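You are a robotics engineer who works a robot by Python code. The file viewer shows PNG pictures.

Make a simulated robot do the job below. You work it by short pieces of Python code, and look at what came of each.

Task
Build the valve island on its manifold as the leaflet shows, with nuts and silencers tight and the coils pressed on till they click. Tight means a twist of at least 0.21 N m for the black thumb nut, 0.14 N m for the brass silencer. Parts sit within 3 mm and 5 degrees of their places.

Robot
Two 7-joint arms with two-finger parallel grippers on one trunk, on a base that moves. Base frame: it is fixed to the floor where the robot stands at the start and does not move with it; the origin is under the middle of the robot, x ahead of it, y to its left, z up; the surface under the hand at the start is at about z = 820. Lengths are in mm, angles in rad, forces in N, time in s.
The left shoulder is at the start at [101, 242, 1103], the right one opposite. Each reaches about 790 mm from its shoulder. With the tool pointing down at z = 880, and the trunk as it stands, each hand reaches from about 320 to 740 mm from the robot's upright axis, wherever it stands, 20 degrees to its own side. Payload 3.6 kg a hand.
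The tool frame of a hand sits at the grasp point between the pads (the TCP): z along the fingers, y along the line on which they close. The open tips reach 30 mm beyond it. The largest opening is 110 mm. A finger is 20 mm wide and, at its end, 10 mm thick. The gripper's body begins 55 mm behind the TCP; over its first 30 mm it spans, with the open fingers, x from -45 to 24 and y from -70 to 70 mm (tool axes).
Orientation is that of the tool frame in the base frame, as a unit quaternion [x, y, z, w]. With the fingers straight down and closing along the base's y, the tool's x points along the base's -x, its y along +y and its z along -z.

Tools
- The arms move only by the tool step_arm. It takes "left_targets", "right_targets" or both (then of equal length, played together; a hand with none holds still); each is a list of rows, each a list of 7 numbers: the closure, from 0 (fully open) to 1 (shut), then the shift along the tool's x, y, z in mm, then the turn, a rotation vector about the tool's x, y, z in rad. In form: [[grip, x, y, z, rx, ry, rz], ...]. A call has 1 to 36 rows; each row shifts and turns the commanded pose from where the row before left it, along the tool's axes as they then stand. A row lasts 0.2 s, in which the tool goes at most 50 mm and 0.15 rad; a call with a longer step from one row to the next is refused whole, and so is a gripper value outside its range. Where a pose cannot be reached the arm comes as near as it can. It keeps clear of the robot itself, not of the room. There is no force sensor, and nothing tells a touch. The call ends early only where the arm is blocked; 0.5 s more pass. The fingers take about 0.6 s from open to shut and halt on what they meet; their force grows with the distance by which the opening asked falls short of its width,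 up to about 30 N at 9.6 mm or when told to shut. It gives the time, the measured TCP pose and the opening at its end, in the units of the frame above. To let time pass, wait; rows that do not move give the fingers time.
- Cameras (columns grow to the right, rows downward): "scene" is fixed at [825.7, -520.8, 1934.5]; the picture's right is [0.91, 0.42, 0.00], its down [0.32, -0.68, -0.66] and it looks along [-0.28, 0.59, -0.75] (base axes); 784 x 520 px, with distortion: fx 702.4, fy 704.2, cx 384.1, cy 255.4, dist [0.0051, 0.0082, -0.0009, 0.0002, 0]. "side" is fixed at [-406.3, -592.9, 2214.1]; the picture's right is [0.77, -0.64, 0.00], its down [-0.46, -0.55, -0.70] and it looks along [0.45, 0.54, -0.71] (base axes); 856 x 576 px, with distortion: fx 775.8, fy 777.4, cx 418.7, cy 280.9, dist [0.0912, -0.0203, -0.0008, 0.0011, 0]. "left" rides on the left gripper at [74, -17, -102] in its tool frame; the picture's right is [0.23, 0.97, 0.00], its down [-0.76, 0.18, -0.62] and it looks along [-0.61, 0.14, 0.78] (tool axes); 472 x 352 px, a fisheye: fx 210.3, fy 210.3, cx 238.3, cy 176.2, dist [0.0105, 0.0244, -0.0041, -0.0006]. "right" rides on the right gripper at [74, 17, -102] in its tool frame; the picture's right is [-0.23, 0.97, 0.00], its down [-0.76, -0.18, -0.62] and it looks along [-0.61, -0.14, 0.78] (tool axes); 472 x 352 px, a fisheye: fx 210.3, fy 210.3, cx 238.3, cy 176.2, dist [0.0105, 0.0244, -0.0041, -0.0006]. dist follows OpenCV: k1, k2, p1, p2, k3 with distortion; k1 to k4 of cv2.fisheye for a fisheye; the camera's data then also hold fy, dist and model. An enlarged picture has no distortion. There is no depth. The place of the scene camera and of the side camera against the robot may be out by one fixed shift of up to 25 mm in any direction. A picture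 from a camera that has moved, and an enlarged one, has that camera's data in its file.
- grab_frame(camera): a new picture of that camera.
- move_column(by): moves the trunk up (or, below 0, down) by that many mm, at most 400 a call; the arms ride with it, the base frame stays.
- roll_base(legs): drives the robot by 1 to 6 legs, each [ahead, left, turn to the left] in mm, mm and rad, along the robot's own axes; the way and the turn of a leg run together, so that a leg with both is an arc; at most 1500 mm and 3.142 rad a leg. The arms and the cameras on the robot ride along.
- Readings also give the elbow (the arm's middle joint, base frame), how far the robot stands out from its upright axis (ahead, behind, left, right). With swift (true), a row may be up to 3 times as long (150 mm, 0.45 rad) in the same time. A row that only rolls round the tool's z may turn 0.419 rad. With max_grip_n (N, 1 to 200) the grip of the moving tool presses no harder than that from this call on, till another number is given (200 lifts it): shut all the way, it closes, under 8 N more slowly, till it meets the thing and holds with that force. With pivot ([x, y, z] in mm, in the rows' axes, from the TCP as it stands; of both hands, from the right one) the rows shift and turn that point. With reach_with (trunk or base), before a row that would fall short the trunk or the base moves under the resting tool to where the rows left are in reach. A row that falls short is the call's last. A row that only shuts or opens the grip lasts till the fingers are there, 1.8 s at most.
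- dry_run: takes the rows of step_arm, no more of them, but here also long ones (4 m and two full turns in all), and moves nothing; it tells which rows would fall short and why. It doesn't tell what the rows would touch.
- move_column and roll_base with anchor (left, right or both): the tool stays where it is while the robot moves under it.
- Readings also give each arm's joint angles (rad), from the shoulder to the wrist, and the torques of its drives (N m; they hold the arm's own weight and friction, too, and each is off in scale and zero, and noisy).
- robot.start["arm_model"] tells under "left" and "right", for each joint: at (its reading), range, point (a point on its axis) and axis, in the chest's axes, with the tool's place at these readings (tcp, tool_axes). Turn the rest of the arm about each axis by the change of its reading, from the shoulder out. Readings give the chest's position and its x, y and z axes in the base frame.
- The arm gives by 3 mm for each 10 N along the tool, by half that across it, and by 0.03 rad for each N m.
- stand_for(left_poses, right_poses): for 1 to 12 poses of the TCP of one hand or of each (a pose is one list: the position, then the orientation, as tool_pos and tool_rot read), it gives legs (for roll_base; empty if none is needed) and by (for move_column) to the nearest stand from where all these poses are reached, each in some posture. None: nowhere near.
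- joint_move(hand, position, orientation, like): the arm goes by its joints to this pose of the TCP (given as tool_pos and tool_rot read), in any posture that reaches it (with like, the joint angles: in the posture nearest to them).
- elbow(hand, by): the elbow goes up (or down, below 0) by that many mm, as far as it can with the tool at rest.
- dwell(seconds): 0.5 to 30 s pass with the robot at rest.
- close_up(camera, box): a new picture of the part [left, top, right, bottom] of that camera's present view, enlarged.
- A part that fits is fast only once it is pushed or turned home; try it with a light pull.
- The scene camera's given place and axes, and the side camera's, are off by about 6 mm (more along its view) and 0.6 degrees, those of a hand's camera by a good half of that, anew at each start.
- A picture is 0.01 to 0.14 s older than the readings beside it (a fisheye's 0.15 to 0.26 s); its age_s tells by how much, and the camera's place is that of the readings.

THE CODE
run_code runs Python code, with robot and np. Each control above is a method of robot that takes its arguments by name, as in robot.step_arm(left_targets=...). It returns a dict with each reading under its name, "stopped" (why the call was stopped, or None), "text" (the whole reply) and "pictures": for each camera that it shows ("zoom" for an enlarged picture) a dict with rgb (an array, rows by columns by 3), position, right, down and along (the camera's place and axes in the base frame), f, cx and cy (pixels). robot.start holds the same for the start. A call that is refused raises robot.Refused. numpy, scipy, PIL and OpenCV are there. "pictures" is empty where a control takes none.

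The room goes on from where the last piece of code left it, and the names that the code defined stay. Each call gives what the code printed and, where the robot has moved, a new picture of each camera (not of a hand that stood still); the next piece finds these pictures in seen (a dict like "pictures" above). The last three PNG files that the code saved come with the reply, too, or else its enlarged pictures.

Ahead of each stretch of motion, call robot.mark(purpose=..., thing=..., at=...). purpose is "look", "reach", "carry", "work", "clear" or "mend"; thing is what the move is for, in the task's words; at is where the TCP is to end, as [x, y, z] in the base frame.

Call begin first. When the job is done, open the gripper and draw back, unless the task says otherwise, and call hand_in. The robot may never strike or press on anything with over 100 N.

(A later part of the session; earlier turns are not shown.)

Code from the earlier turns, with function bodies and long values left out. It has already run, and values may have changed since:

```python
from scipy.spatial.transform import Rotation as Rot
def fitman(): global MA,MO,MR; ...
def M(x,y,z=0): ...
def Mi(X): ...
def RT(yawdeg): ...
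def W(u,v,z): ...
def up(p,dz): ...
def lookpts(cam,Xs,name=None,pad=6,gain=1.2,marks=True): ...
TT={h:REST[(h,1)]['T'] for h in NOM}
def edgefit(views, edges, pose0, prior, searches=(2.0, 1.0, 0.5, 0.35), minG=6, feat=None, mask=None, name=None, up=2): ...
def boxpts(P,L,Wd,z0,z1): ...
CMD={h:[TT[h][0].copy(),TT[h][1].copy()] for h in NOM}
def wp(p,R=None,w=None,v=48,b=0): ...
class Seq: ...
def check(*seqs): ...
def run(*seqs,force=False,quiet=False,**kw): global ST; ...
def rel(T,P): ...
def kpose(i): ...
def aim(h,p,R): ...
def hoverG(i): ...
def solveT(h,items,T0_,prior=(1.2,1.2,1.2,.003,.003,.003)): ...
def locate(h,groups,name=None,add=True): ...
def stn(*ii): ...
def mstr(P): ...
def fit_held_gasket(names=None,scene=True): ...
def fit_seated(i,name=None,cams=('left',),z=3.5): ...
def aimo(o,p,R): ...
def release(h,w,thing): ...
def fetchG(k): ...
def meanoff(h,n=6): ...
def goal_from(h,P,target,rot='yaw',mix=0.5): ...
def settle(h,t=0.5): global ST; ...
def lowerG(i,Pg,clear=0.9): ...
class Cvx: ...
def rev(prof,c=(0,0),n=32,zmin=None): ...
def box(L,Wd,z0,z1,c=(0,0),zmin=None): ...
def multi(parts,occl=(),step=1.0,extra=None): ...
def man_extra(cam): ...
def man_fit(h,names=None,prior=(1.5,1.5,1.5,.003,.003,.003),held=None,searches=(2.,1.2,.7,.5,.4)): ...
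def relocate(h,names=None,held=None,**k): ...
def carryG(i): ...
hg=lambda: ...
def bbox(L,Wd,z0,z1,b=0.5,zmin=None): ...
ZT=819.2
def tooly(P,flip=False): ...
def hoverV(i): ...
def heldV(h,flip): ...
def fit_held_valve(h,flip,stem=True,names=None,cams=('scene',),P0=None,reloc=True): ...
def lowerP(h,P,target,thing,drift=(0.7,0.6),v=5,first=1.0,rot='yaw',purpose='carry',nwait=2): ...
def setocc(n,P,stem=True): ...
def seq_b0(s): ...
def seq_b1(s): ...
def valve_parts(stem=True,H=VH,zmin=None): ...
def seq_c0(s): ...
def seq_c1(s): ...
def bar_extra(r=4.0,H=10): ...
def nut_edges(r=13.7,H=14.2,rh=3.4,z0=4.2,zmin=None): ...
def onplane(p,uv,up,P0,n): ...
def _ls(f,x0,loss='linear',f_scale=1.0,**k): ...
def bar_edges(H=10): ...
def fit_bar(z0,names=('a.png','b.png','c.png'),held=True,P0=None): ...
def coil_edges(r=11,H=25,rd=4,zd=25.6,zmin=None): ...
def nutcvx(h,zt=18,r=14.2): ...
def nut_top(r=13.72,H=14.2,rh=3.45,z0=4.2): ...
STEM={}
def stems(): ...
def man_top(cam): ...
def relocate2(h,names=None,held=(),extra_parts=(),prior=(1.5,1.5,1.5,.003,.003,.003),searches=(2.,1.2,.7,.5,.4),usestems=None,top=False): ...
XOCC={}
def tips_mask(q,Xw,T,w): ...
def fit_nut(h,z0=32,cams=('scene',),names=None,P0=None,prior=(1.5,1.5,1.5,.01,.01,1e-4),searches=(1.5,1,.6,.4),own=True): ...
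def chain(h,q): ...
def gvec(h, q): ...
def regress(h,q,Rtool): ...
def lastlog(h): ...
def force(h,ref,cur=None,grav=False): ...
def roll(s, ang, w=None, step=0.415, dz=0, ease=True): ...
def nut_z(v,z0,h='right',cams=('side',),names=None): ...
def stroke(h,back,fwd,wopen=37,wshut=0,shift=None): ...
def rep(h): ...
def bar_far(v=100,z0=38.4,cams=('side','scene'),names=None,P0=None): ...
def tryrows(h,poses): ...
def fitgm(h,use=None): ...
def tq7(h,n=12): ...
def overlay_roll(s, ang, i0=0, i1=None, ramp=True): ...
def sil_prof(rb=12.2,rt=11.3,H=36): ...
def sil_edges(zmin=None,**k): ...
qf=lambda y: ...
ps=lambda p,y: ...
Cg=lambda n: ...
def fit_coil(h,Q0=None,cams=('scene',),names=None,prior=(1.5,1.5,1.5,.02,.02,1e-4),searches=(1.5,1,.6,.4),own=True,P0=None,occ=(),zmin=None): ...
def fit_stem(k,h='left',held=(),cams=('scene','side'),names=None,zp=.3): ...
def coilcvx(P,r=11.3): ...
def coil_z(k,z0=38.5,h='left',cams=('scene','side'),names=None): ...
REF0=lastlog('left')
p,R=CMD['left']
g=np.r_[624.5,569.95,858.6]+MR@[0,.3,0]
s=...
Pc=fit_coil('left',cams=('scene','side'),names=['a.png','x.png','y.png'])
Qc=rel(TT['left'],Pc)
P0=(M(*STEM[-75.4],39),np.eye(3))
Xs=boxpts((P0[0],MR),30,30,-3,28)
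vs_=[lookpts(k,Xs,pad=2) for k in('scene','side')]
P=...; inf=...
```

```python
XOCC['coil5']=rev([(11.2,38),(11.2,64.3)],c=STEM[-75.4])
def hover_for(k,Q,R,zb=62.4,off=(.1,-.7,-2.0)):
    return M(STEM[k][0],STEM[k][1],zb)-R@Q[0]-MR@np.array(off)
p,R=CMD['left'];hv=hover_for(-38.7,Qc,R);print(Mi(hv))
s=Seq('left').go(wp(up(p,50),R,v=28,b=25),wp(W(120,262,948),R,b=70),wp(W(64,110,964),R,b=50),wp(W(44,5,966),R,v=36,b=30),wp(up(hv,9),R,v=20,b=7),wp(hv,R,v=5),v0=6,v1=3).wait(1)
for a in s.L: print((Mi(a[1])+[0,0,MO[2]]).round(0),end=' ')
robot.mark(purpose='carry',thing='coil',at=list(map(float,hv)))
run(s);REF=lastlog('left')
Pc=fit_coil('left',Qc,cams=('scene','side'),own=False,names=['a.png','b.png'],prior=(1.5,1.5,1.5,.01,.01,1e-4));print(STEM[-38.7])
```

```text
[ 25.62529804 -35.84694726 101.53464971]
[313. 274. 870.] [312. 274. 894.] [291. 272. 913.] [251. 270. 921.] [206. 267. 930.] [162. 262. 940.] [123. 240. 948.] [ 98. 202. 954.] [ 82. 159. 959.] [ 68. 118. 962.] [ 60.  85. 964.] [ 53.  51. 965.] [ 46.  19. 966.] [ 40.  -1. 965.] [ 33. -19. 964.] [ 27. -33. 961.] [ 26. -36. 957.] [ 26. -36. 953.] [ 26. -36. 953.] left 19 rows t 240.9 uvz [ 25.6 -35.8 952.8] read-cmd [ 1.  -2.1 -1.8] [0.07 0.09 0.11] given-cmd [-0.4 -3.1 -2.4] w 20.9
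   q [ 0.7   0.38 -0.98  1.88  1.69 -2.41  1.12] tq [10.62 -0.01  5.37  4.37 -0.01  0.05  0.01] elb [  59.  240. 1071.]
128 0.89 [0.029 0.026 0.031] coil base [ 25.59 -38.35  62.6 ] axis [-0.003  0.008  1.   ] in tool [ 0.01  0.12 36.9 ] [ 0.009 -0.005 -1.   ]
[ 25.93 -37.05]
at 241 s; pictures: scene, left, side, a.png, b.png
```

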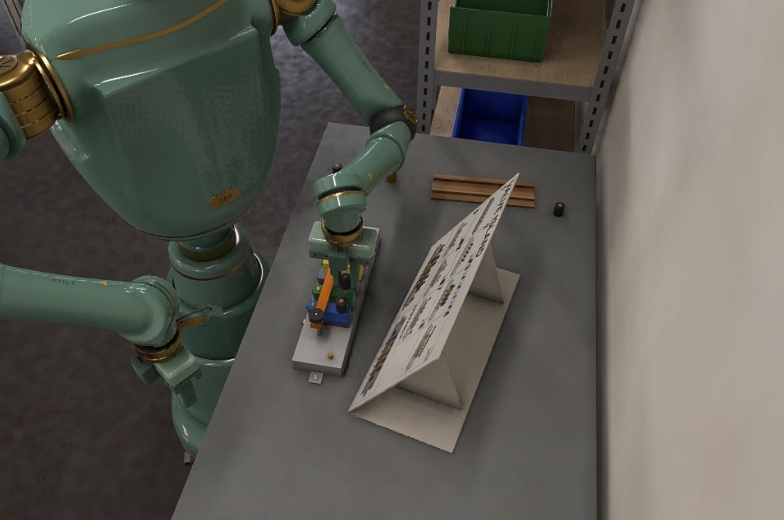

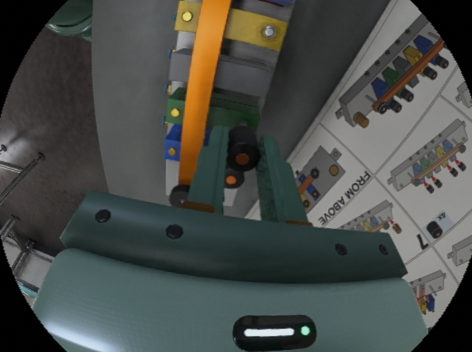

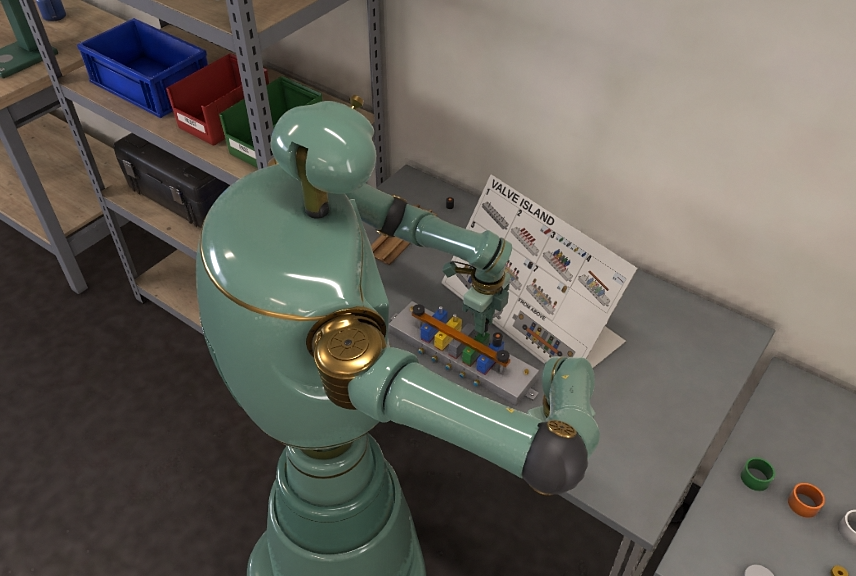

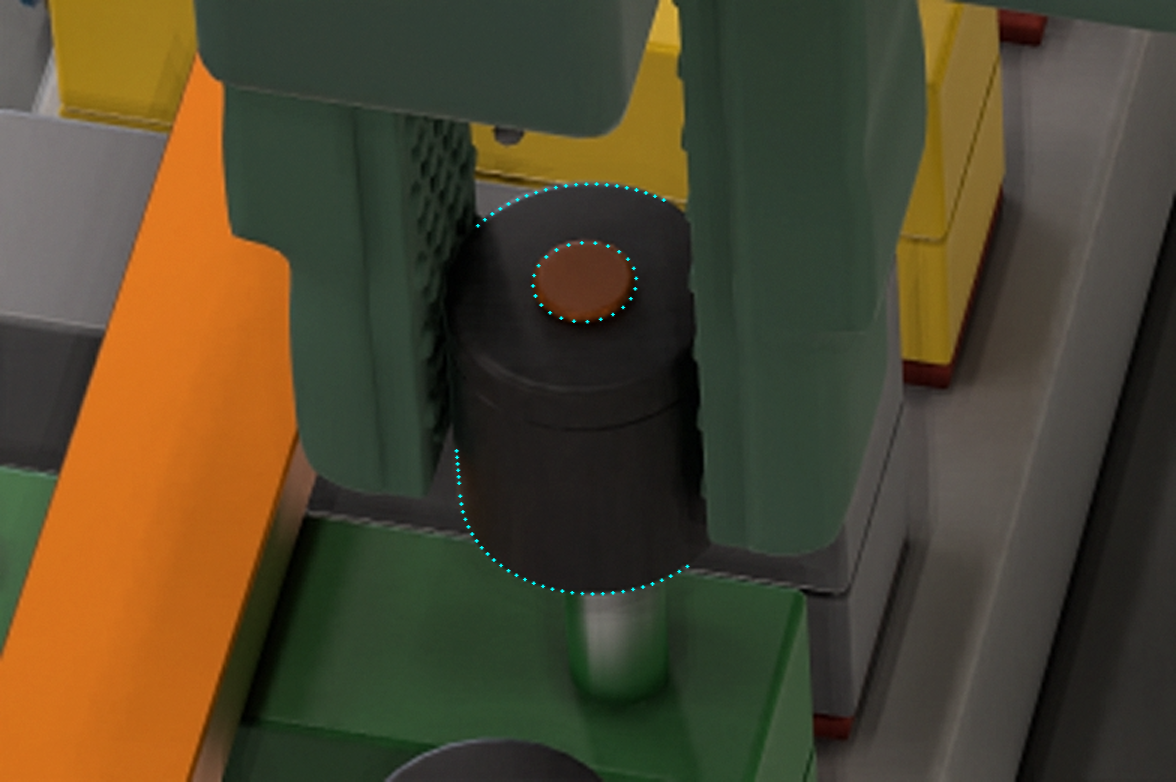

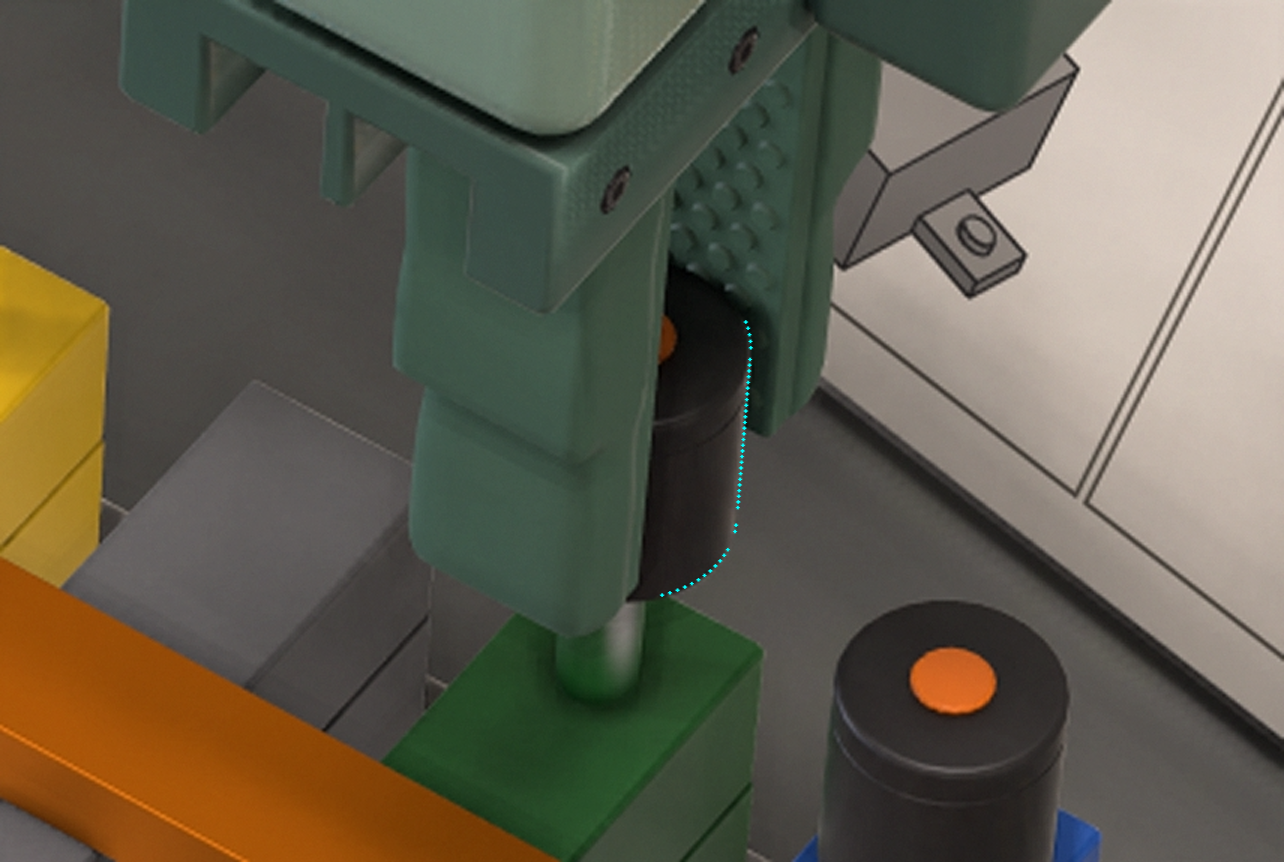

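```python
def seat_coil(k,Pc,bias=(0,0),over=9,pull=2.6):
    p,R=CMD['left'];c=Mi(Pc[0]);p1=p+MR@np.r_[STEM[k]-c[:2]+bias,0];zseat=p[2]-(c[2]-38.6);ps=np.r_[p1[:2],zseat]
    robot.mark(purpose='carry',thing='coil',at=list(map(float,ps)))
    run(Seq('left').go(wp(up(p1,-1.5),R,v=3,b=1),wp(up(p1,-9),R,v=4),v0=3,v1=4));f=force('left',REF)
    if f[2]>4: print('load on entry');return None
    robot.mark(purpose='work',thing='coil',at=list(map(float,up(ps,-over))))
    run(Seq('left').go(wp(up(ps,-over),R,v=6),v0=4,v1=3).wait(1));f=force('left',REF);z1=coil_z(k)
    if z1>40: print('not down');return ps
    run(Seq('left').go(wp(up(ps,pull),R,v=6),v0=5,v1=3).wait(1));f=force('left',REF);z2=coil_z(k,names=['a.png','b.png'])
    print('pressed z',round(z1,2),'pulled z',round(z2,2));return ps
ps=seat_coil(-38.7,Pc,bias=(0,-.3))
```

```text
left 3 rows t 242.3 uvz [ 26.  -34.8 943.8] read-cmd [-0.2 -0.6 -1. ] [0.07 0.09 0.11] given-cmd [ 2.  -0.8 -2.1] w 20.9
   q [ 0.67  0.38 -0.97  1.87  1.64 -2.39  1.08] tq [10.27  0.32  5.6   4.42 -0.14 -0.13  0.01] elb [  58.  243. 1065.]
force on tool uvz [-0.3 -1.2 -0.2] moment [ 0.08  0.08 -0.  ] dtq [-0.35  0.33  0.23  0.05 -0.13 -0.18  0.  ]
left 6 rows t 243.5 uvz [ 26.  -34.8 919.8] read-cmd [-0.6 -1.6  8.9] [-0.32 -0.04 -0.05] given-cmd [ 2.2 -1.1  6.4] w 20.9
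   q [ 0.62  0.36 -0.94  1.84  1.55 -2.34  1.  ] tq [ 3.13  2.45  0.14  0.1   0.23 -0.07 -0.02] elb [  43.  246. 1061.]
force on tool uvz [ 2.8 -1.8 20.3] moment [-0.11  0.33  0.05] dtq [-7.49  2.46 -5.23 -4.27  0.24 -0.12 -0.03]
127 0.72 [0.024 0.024 0.032] coil base [ 25.84 -37.27  38.98] axis [-0.001  0.004  1.   ] in tool [-0.73 -0.15 37.58] [-0.002 -0.001 -1.   ]
left 3 rows t 244.4 uvz [ 26.  -34.8 931.4] read-cmd [-0.1 -0.8 -1. ] [-0.23 -0.11 -0.05] given-cmd [ 1.5 -0.1 -2. ] w 20.9
   q [ 0.63  0.36 -0.95  1.85  1.57 -2.36  1.02] tq [10.19  0.21  4.71  3.78  0.26 -0.28  0.05] elb [  48.  250. 1061.]
force on tool uvz [ 0.7 -1.5 -0.1] moment [-0.4   0.02 -0.01] dtq [-0.43  0.22 -0.66 -0.59  0.27 -0.33  0.04]
108 0.56 [0.029 0.03  0.042] coil base [ 25.66 -36.56  40.88] axis [0.004 0.003 1.   ] in tool [-0.92 -0.63 37.88] [-0.001  0.004 -1.   ]
pressed z 38.98 pulled z 40.88
at 244 s; pictures: scene, left, side, a.png, b.png
```

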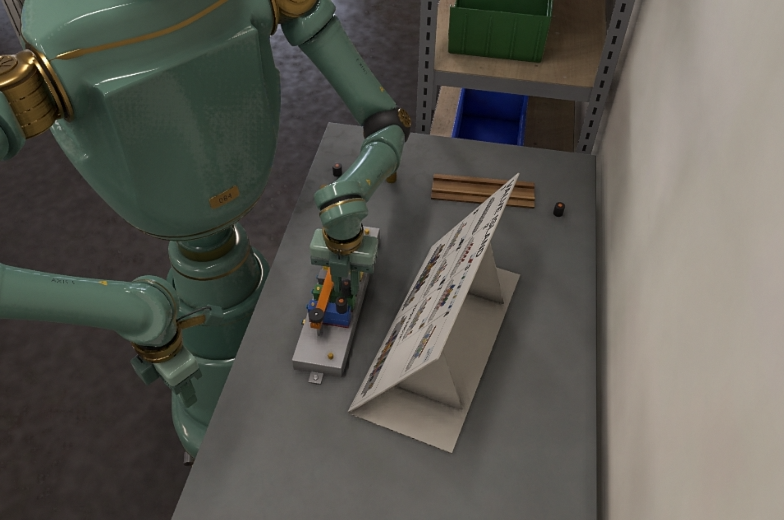

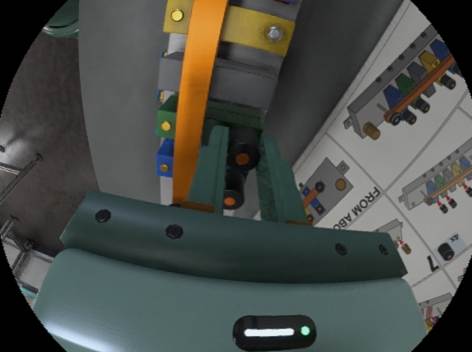

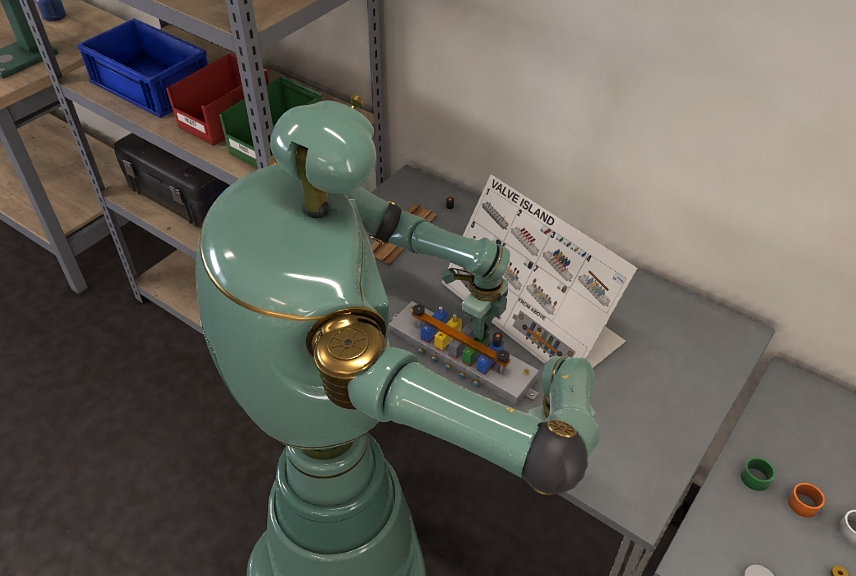

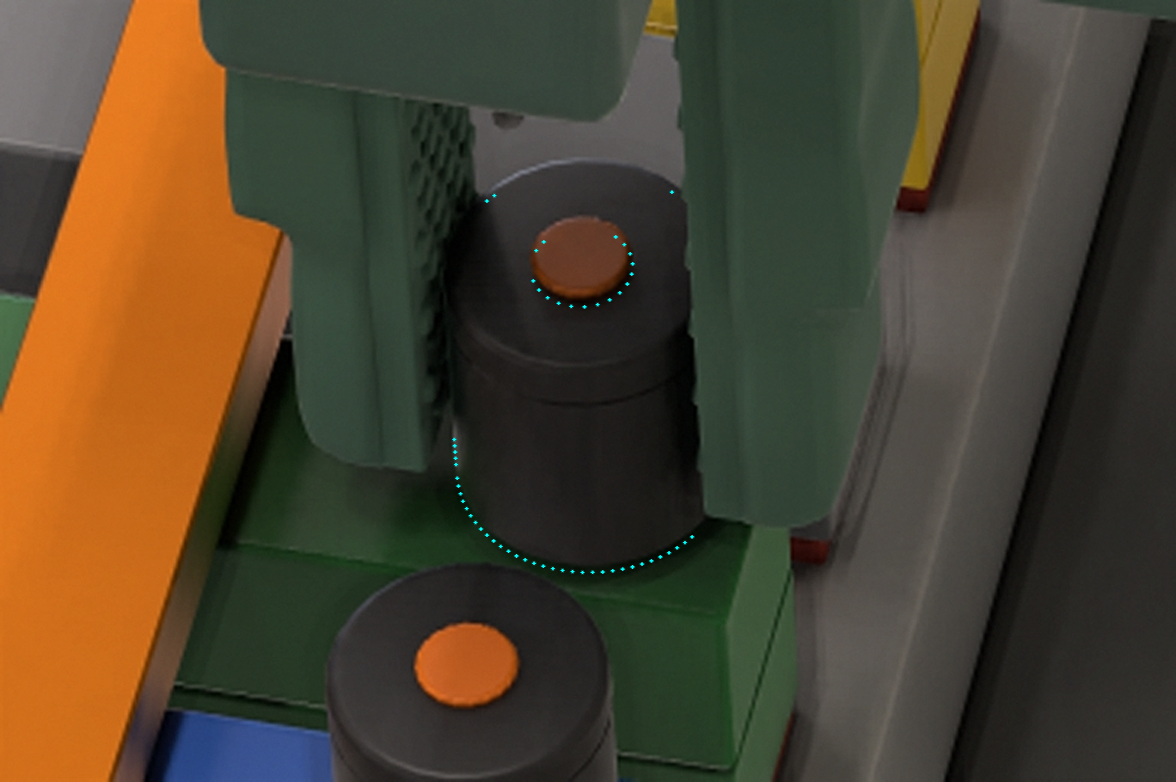

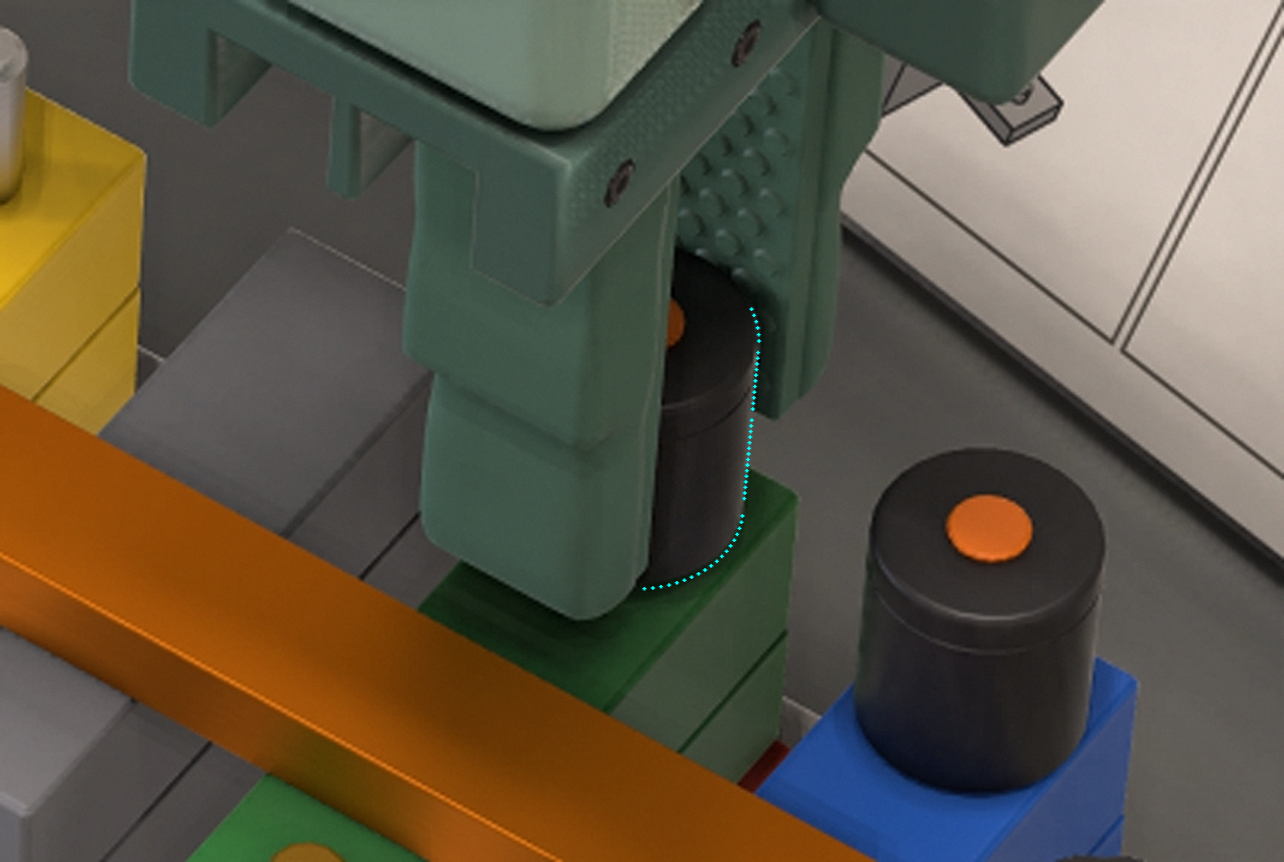

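```python
def repress(k,ps,over=8,pull=2.3):
    R=CMD['left'][1]
    robot.mark(purpose='work',thing='coil',at=list(map(float,up(ps,-over))))
    run(Seq('left').go(wp(up(ps,21.5),R,v=9),v0=6,v1=4).go(wp(up(ps,2),R,v=6),wp(up(ps,-over),R,v=3),v0=4,v1=2.5).wait(1));f=force('left',REF);z1=coil_z(k)
    if z1>40: print('not down');return
    run(Seq('left').go(wp(up(ps,pull),R,v=4),v0=4,v1=1.5).wait(1));f=force('left',REF);z2=coil_z(k,z0=39.5,names=['a.png','b.png'])
    print('pressed z',round(z1,2),'pulled z',round(z2,2))
coil_z(-38.7,z0=41.5)
ps=ps+MR@[-.1,-.2,-.2]
repress(-38.7,ps)
```

```text
128 0.77 [0.026 0.026 0.032] coil base [ 25.69 -36.59  41.77] axis [0.003 0.006 1.   ] in tool [-0.95 -0.6  36.99] [ 0.002  0.003 -1.   ]
left 11 rows t 246.7 uvz [ 25.9 -35.  920.6] read-cmd [-0.2 -1.5  7.2] [-0.23 -0.11 -0.05] given-cmd [ 2.2 -1.7  6.6] w 20.9
   q [ 0.62  0.35 -0.94  1.83  1.56 -2.36  1.  ] tq [4.58 2.   0.62 0.53 0.02 0.04 0.02] elb [  44.  246. 1062.]
force on tool uvz [ 2.1  0.2 18.7] moment [-0.12  0.37  0.01] dtq [-6.04  2.01 -4.75 -3.84  0.03 -0.01  0.01]
122 0.78 [0.025 0.024 0.033] coil base [ 25.82 -37.32  38.99] axis [0.001 0.005 1.   ] in tool [-0.47 -0.3  37.31] [ 0.001  0.002 -1.   ]
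left 4 rows t 247.7 uvz [ 25.9 -35.  930.9] read-cmd [-1.2 -0.9 -0.2] [-0.23 -0.11 -0.05] given-cmd [ 1.7 -1.  -2.2] w 20.9
   q [ 0.63  0.36 -0.94  1.85  1.57 -2.36  1.02] tq [ 9.14 -0.05  4.89  3.93  0.12 -0.26 -0.04] elb [  45.  248. 1058.]
force on tool uvz [ 0.9 -1.4  1.4] moment [-0.16  0.12  0.07] dtq [-1.48 -0.04 -0.48 -0.44  0.13 -0.31 -0.05]
130 0.85 [0.025 0.025 0.032] coil base [ 25.7  -36.59  41.65] axis [0.001 0.007 1.   ] in tool [-0.55  0.23 37.08] [ 0.003  0.002 -1.   ]
pressed z 38.99 pulled z 41.65
at 248 s; pictures: scene, side, a.png, b.png
```

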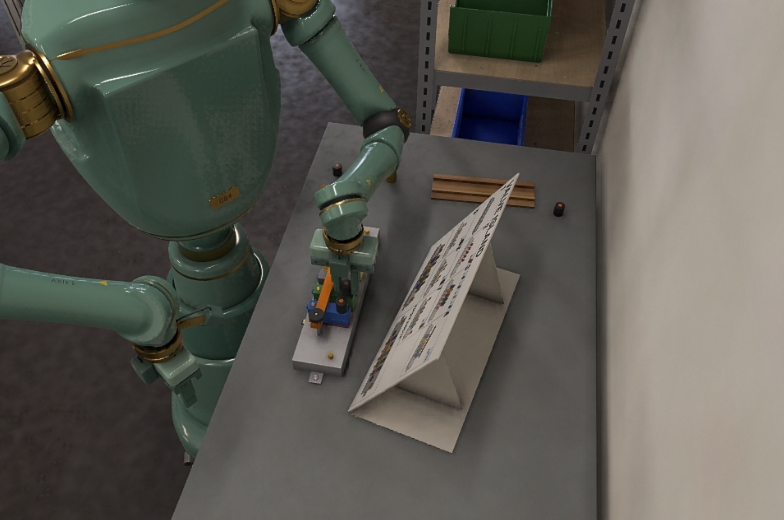

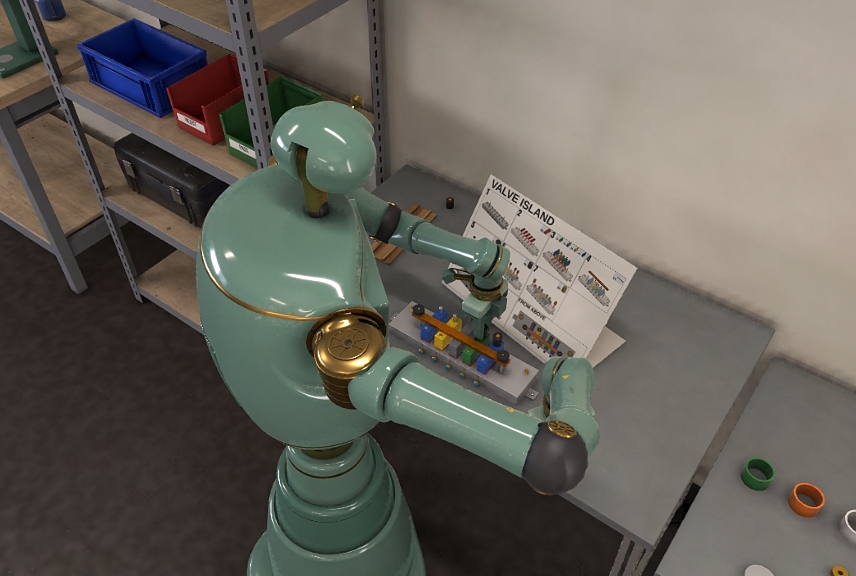

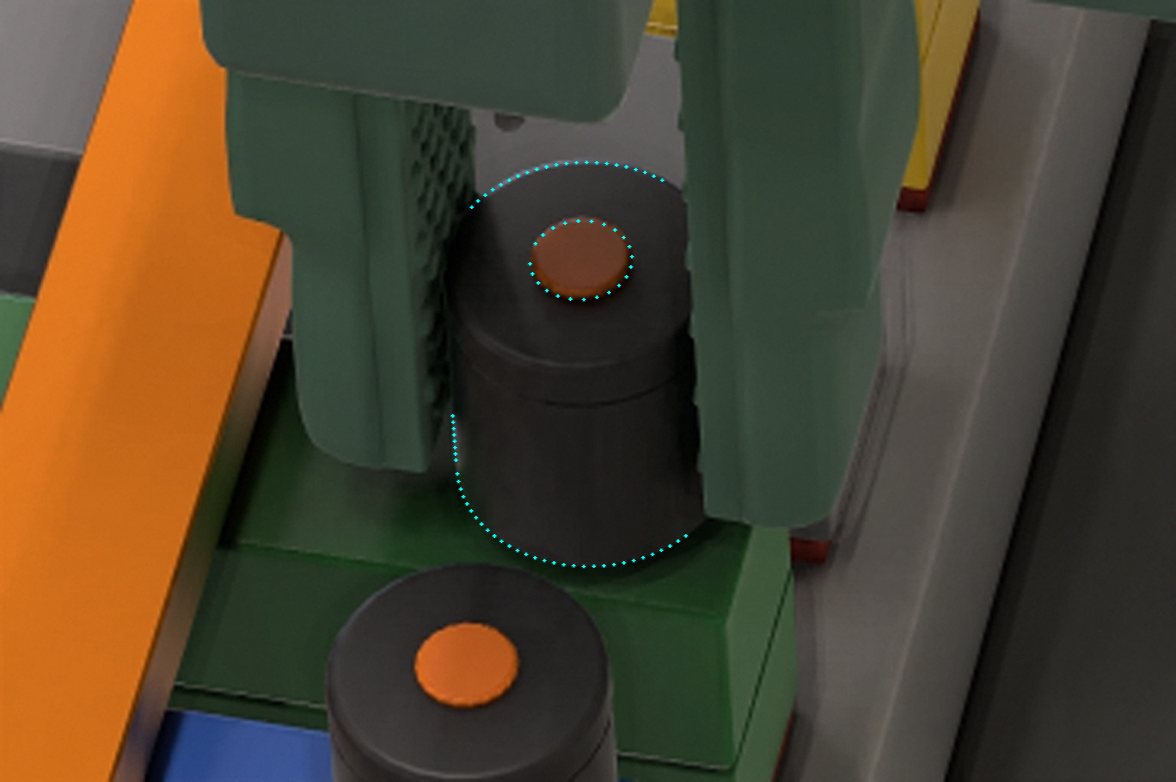

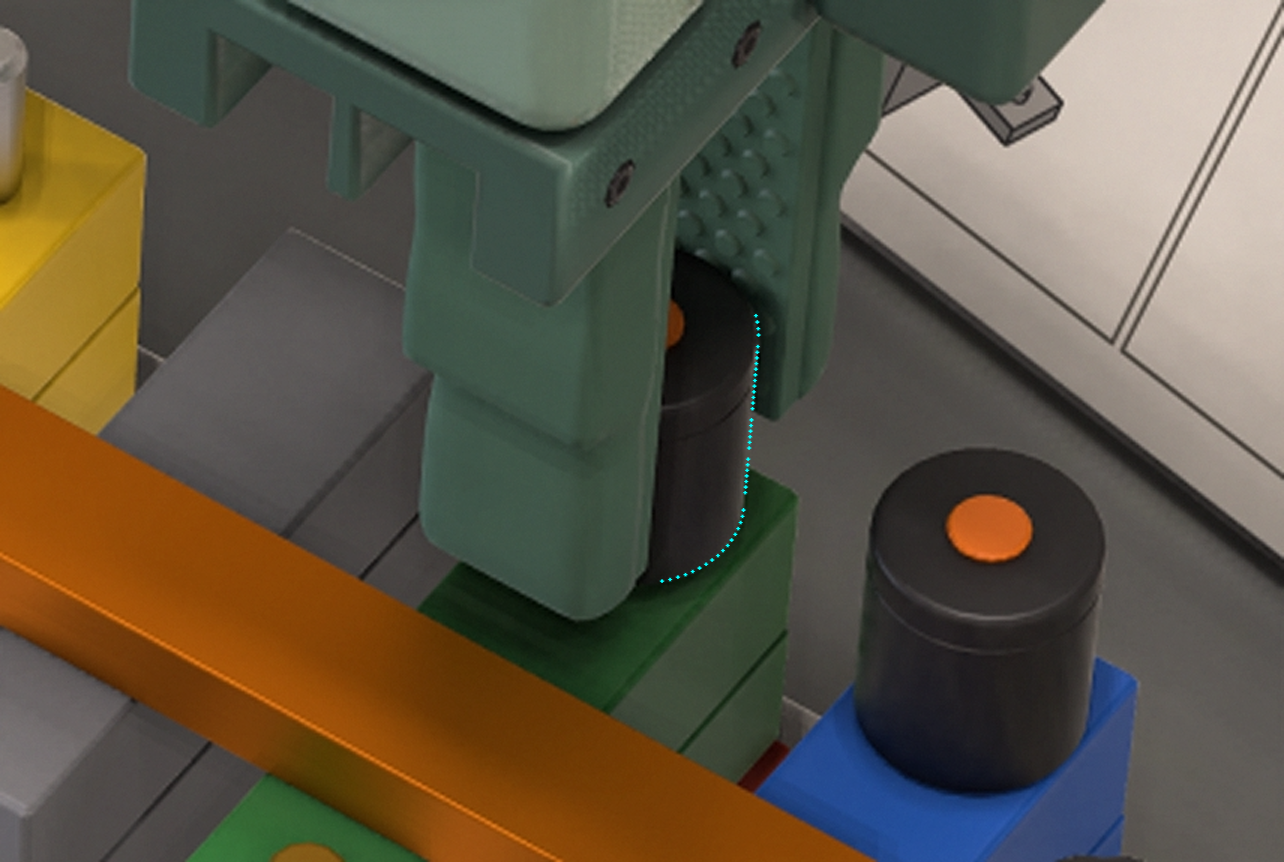

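```python
def step_pull(k,ps,first=.6,step=.8,goal=-4.0,zmax=3.3):
    R=CMD['left'][1];d=first
    run(Seq('left').go(wp(up(ps,d),R,v=3.5),v0=3.5,v1=1.2).wait(1),quiet=True)
    while True:
        f=force('left',REF);z=coil_z(k,z0=39.5);print('  lift',round(d,1),'F',round(f[2],1),'z',round(z,2))
        if z>39.9: return False
        if f[2]<=goal or d>=zmax: return True
        d+=step;run(Seq('left').go(wp(up(ps,d),R,v=1),v0=1,v1=1).wait(1),quiet=True)
R=CMD['left'][1];ps=ps+MR@[0,-.5,0]
robot.mark(purpose='work',thing='coil',at=list(map(float,up(ps,-6))))
run(Seq('left').go(wp(up(ps,22.5),R,v=9),v0=6,v1=4).go(wp(up(ps,2),R,v=6),wp(up(ps,-6),R,v=3),v0=4,v1=2.5).wait(1));f=force('left',REF);z1=coil_z(-38.7)
print(step_pull(-38.7,ps))
_=coil_z(-38.7,z0=39.5,names=['a.png','b.png'])
```

```text
left 11 rows t 250.0 uvz [ 25.9 -35.5 922.6] read-cmd [-1.  -1.4  6.2] [-0.16 -0.02 -0.05] given-cmd [ 1.4 -0.2  4.7] w 20.9
   q [ 0.62  0.35 -0.93  1.84  1.56 -2.36  1.01] tq [ 6.77  1.47  1.93  2.05  0.09 -0.11  0.01] elb [  43.  248. 1058.]
force on tool uvz [ 2.2 -1.3 11.1] moment [-0.17  0.36  0.03] dtq [-3.85  1.48 -3.44 -2.32  0.1  -0.16  0.  ]
129 0.75 [0.024 0.024 0.032] coil base [ 25.83 -37.27  39.  ] axis [-0.002  0.004  1.   ] in tool [-0.71  0.32 37.98] [ 0.001 -0.002 -1.   ]
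force on tool uvz [ 0.7 -0.4 -0.6] moment [-0.04  0.15  0.09] dtq [-0.48 -0.53  0.14  0.27  0.   -0.2  -0.08]
133 0.71 [0.024 0.024 0.032] coil base [ 25.8  -37.29  39.06] axis [0.    0.003 1.   ] in tool [-0.74  0.27 38.01] [ 0.004  0.001 -1.   ]
  lift 0.6 F -0.6 z 39.06
force on tool uvz [ 1.1 -1.6 -2.3] moment [-0.11  0.19  0.11] dtq [-0.04 -0.31 -0.06  0.52  0.1  -0.3  -0.09]
131 0.73 [0.024 0.024 0.033] coil base [ 25.8  -37.28  39.06] axis [-0.     0.004  1.   ] in tool [-0.75  0.26 38.03] [ 0.004  0.    -1.   ]
  lift 1.4 F -2.3 z 39.06
force on tool uvz [ 0.6 -1.4 -3.5] moment [-0.07  0.05  0.08] dtq [ 0.26 -0.53  0.62  0.72  0.12 -0.23 -0.07]
130 0.74 [0.024 0.024 0.033] coil base [ 25.79 -37.28  39.11] axis [0.001 0.004 1.   ] in tool [-0.75  0.25 37.98] [ 0.005  0.001 -1.   ]
  lift 2.2 F -3.5 z 39.11
force on tool uvz [ 1.2 -2.7 -5.5] moment [-0.12  0.13  0.06] dtq [ 0.87 -0.25  0.39  1.07  0.18 -0.31 -0.04]
133 0.76 [0.024 0.024 0.033] coil base [ 25.82 -37.27  39.06] axis [0.002 0.005 1.   ] in tool [-0.74  0.28 38.02] [ 0.006  0.002 -1.   ]
  lift 3.0 F -5.5 z 39.06
True
133 0.74 [0.024 0.024 0.032] coil base [ 25.79 -37.28  39.09] axis [0.    0.004 1.   ] in tool [-0.75  0.25 37.99] [ 0.005  0.001 -1.   ]
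at 252 s; pictures: scene, side, a.png, b.png
```

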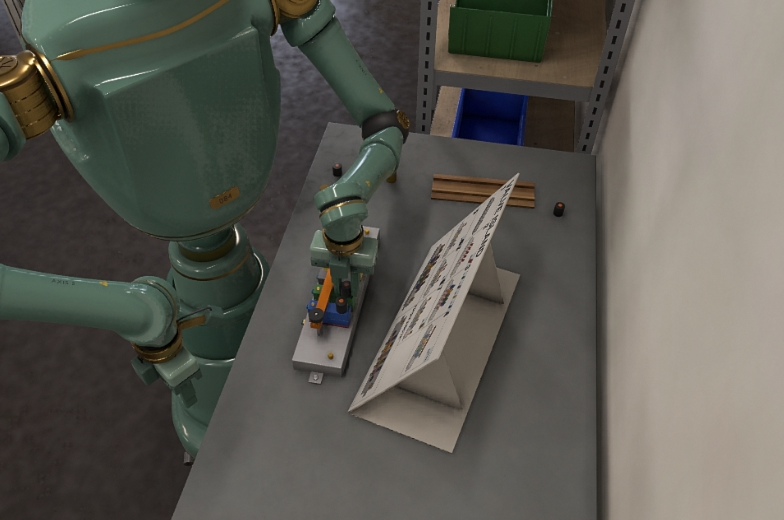

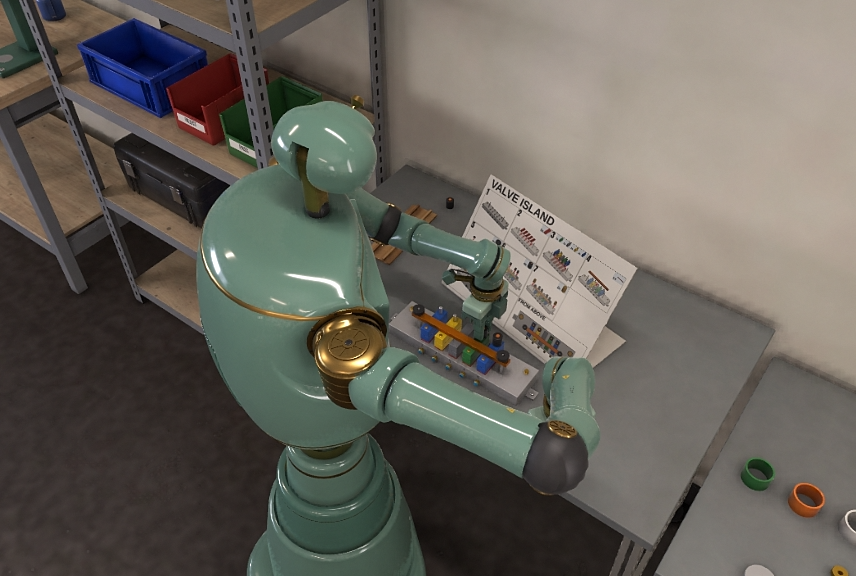

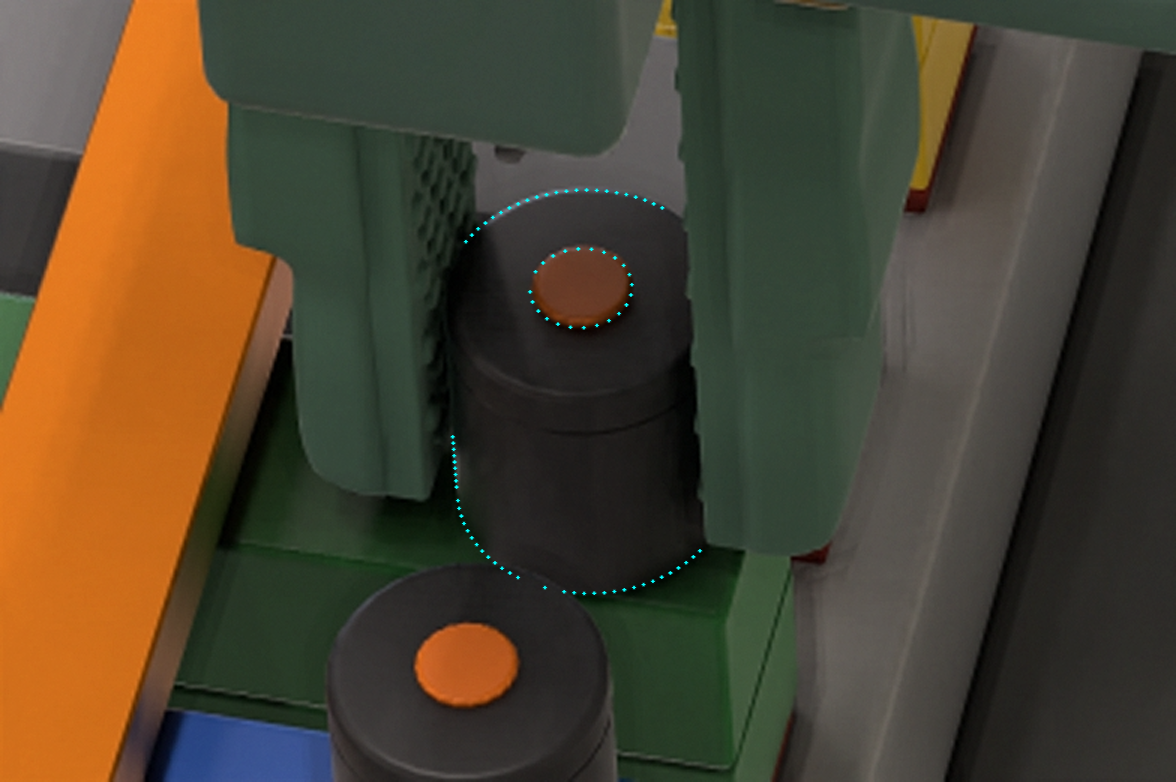

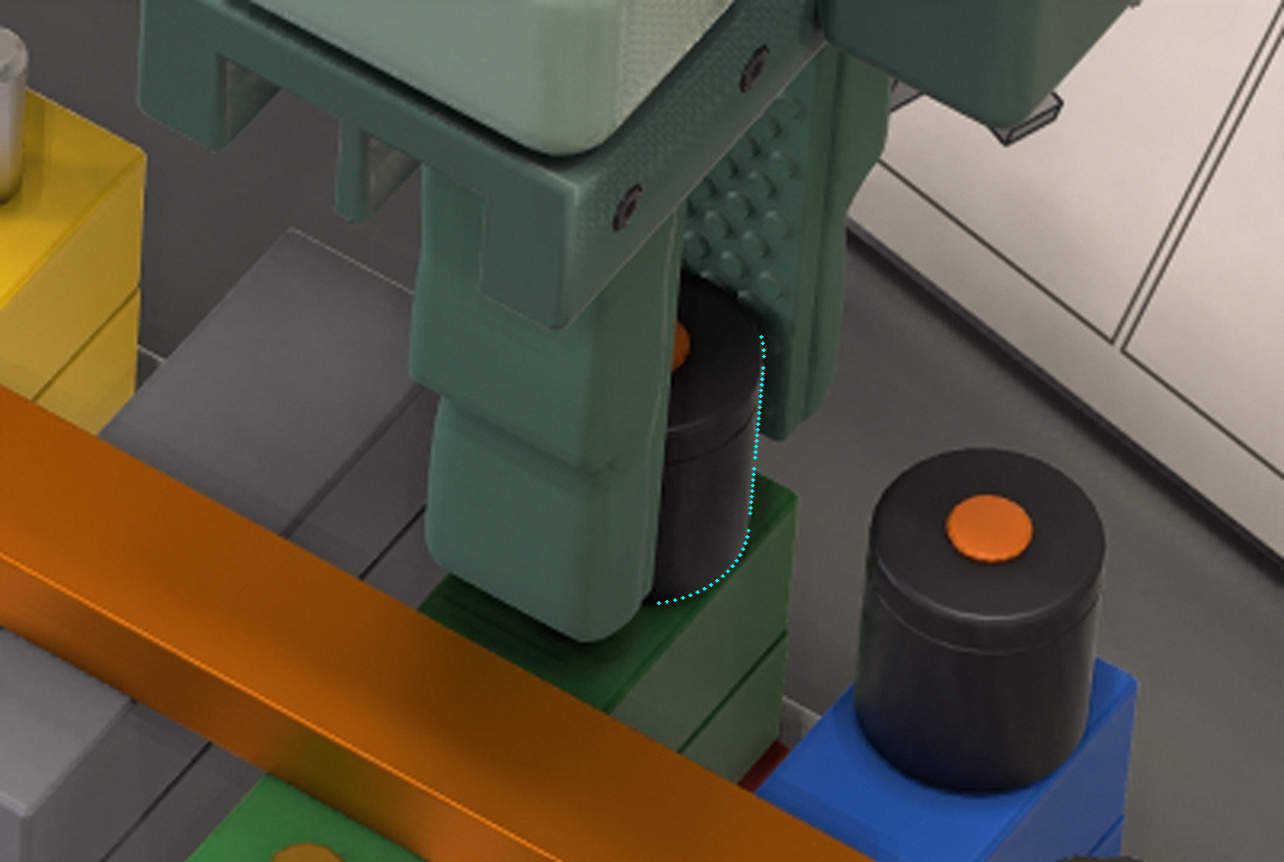

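```python
XOCC['coil4']=rev([(11.2,38),(11.2,64.3)],c=STEM[-38.7])
Ry=lambda a:Rot.from_rotvec([0,a,0]).as_matrix()
c3=np.array([713.45,643.4,ZT]);p,R=CMD['left']
def c3plan(y,t):
    Rg=RT(y)@Ry(-np.radians(t));g=up(c3,17+1.8)-Rg@[0,0,21];Rm=RT(-76.34)@Ry(-np.radians(t)*.3)
    s=Seq('left');s.w=28
    s.go(wp(up(p,30),R,v=22,b=12),wp(W(52,95,966),RT(-70),w=36,b=50),wp(W(130,265,950),RT(-76+(y+76)*.4)@Ry(-np.radians(t)*.4),w=38,b=70),wp(up(g,52)-MR@[6,0,0],Rg,w=38,b=26),wp(g,Rg,v=14),v0=8,v1=4).grip(0)
    return s,g,Rg
for y in(-30,-10,10):
    for t in(10,14,18):
        s,g,Rg=c3plan(y,t);n,txt=check(s);print(y,t,n,txt[:150])
```

```text
-30 10 21 every row is in reach
-30 14 21 every row is in reach
-30 18 21 every row is in reach
-10 10 21 every row is in reach
-10 14 21 every row is in reach
-10 18 21 every row is in reach
10 10 21 every row is in reach
10 14 21 every row is in reach
10 18 21 every row is in reach
at 252 s; pictures: scene, side
```

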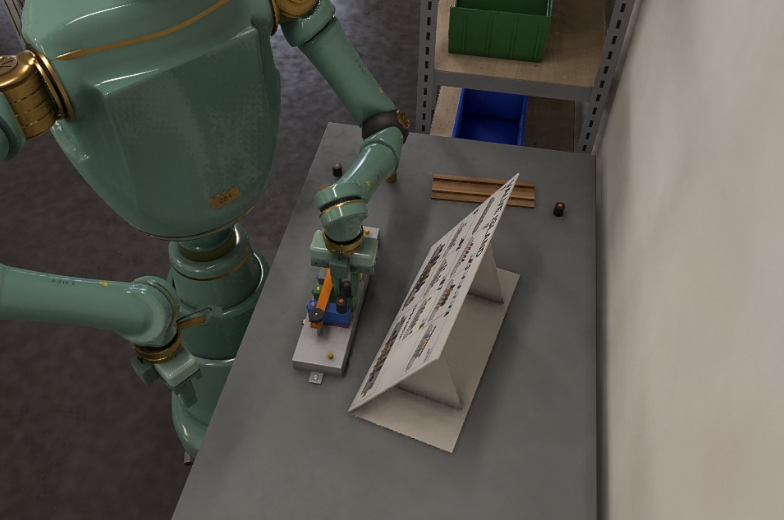

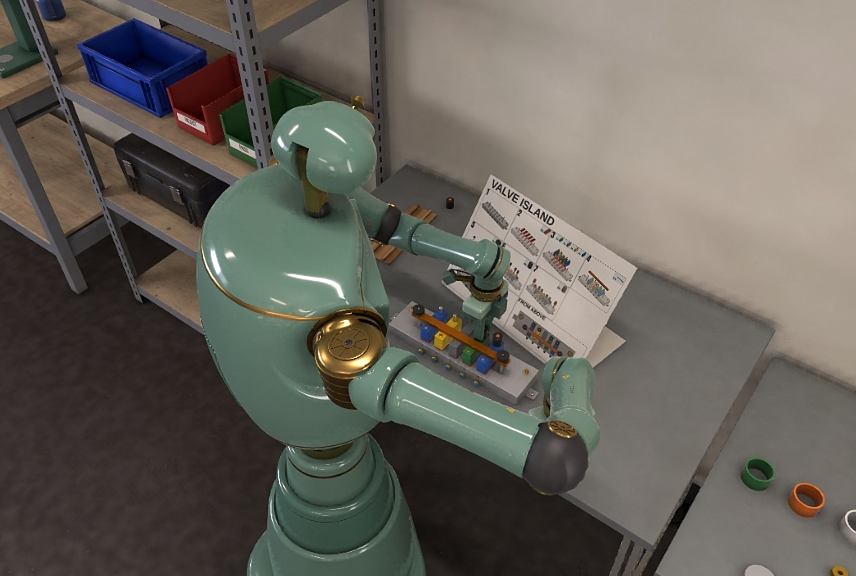

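```python
release('left',28,'coil')
s,g,Rg=c3plan(-10,14)
for a in s.L: print((Mi(a[1])+[0,0,MO[2]]).round(0),end=' ')
robot.mark(purpose='reach',thing='coil',at=list(map(float,g)))
run(s)
Pc=fit_coil('left',P0=(c3,np.eye(3)),cams=('scene','side'),names=['a.png','b.png','c.png'],searches=(2.5,1.5,1,.6,.4));Qc=rel(TT['left'],Pc)
```

```text
[ 26. -36. 945.] [ 28. -26. 962.] [ 34.   5. 963.] [ 42.  47. 964.] [ 54.  91. 965.] [ 70. 134. 962.] [ 89. 175. 958.] [109. 216. 954.] [137. 251. 949.] [176. 274. 943.] [220. 285. 937.] [264. 295. 931.] [309. 304. 924.] [351. 314. 918.] [383. 321. 914.] [400. 324. 905.] [407. 326. 894.] [410. 326. 881.] [411. 326. 867.] [412. 326. 858.] [412. 326. 858.] left 21 rows t 257.7 uvz [412.2 325.9 858.4] read-cmd [-1.7  0.8 -1.3] [ 0.07 -0.07 -0.04] given-cmd [-0.6  1.  -2. ] w 20.9
   q [ 0.57  0.82 -0.24  0.73  1.27 -1.3   0.13] tq [ 9.85 12.36  4.19  3.88 -0.02  0.26  0.  ] elb [  95.  380. 1126.]
188 0.75 [0.021 0.027 0.021] coil base [417.58 324.79 -32.29] axis [-0.002 -0.004  1.   ] in tool [ 2.55  0.5  38.38] [-0.243 -0.004 -0.97 ]
at 258 s; pictures: scene, left, side, a.png, b.png, c.png
```

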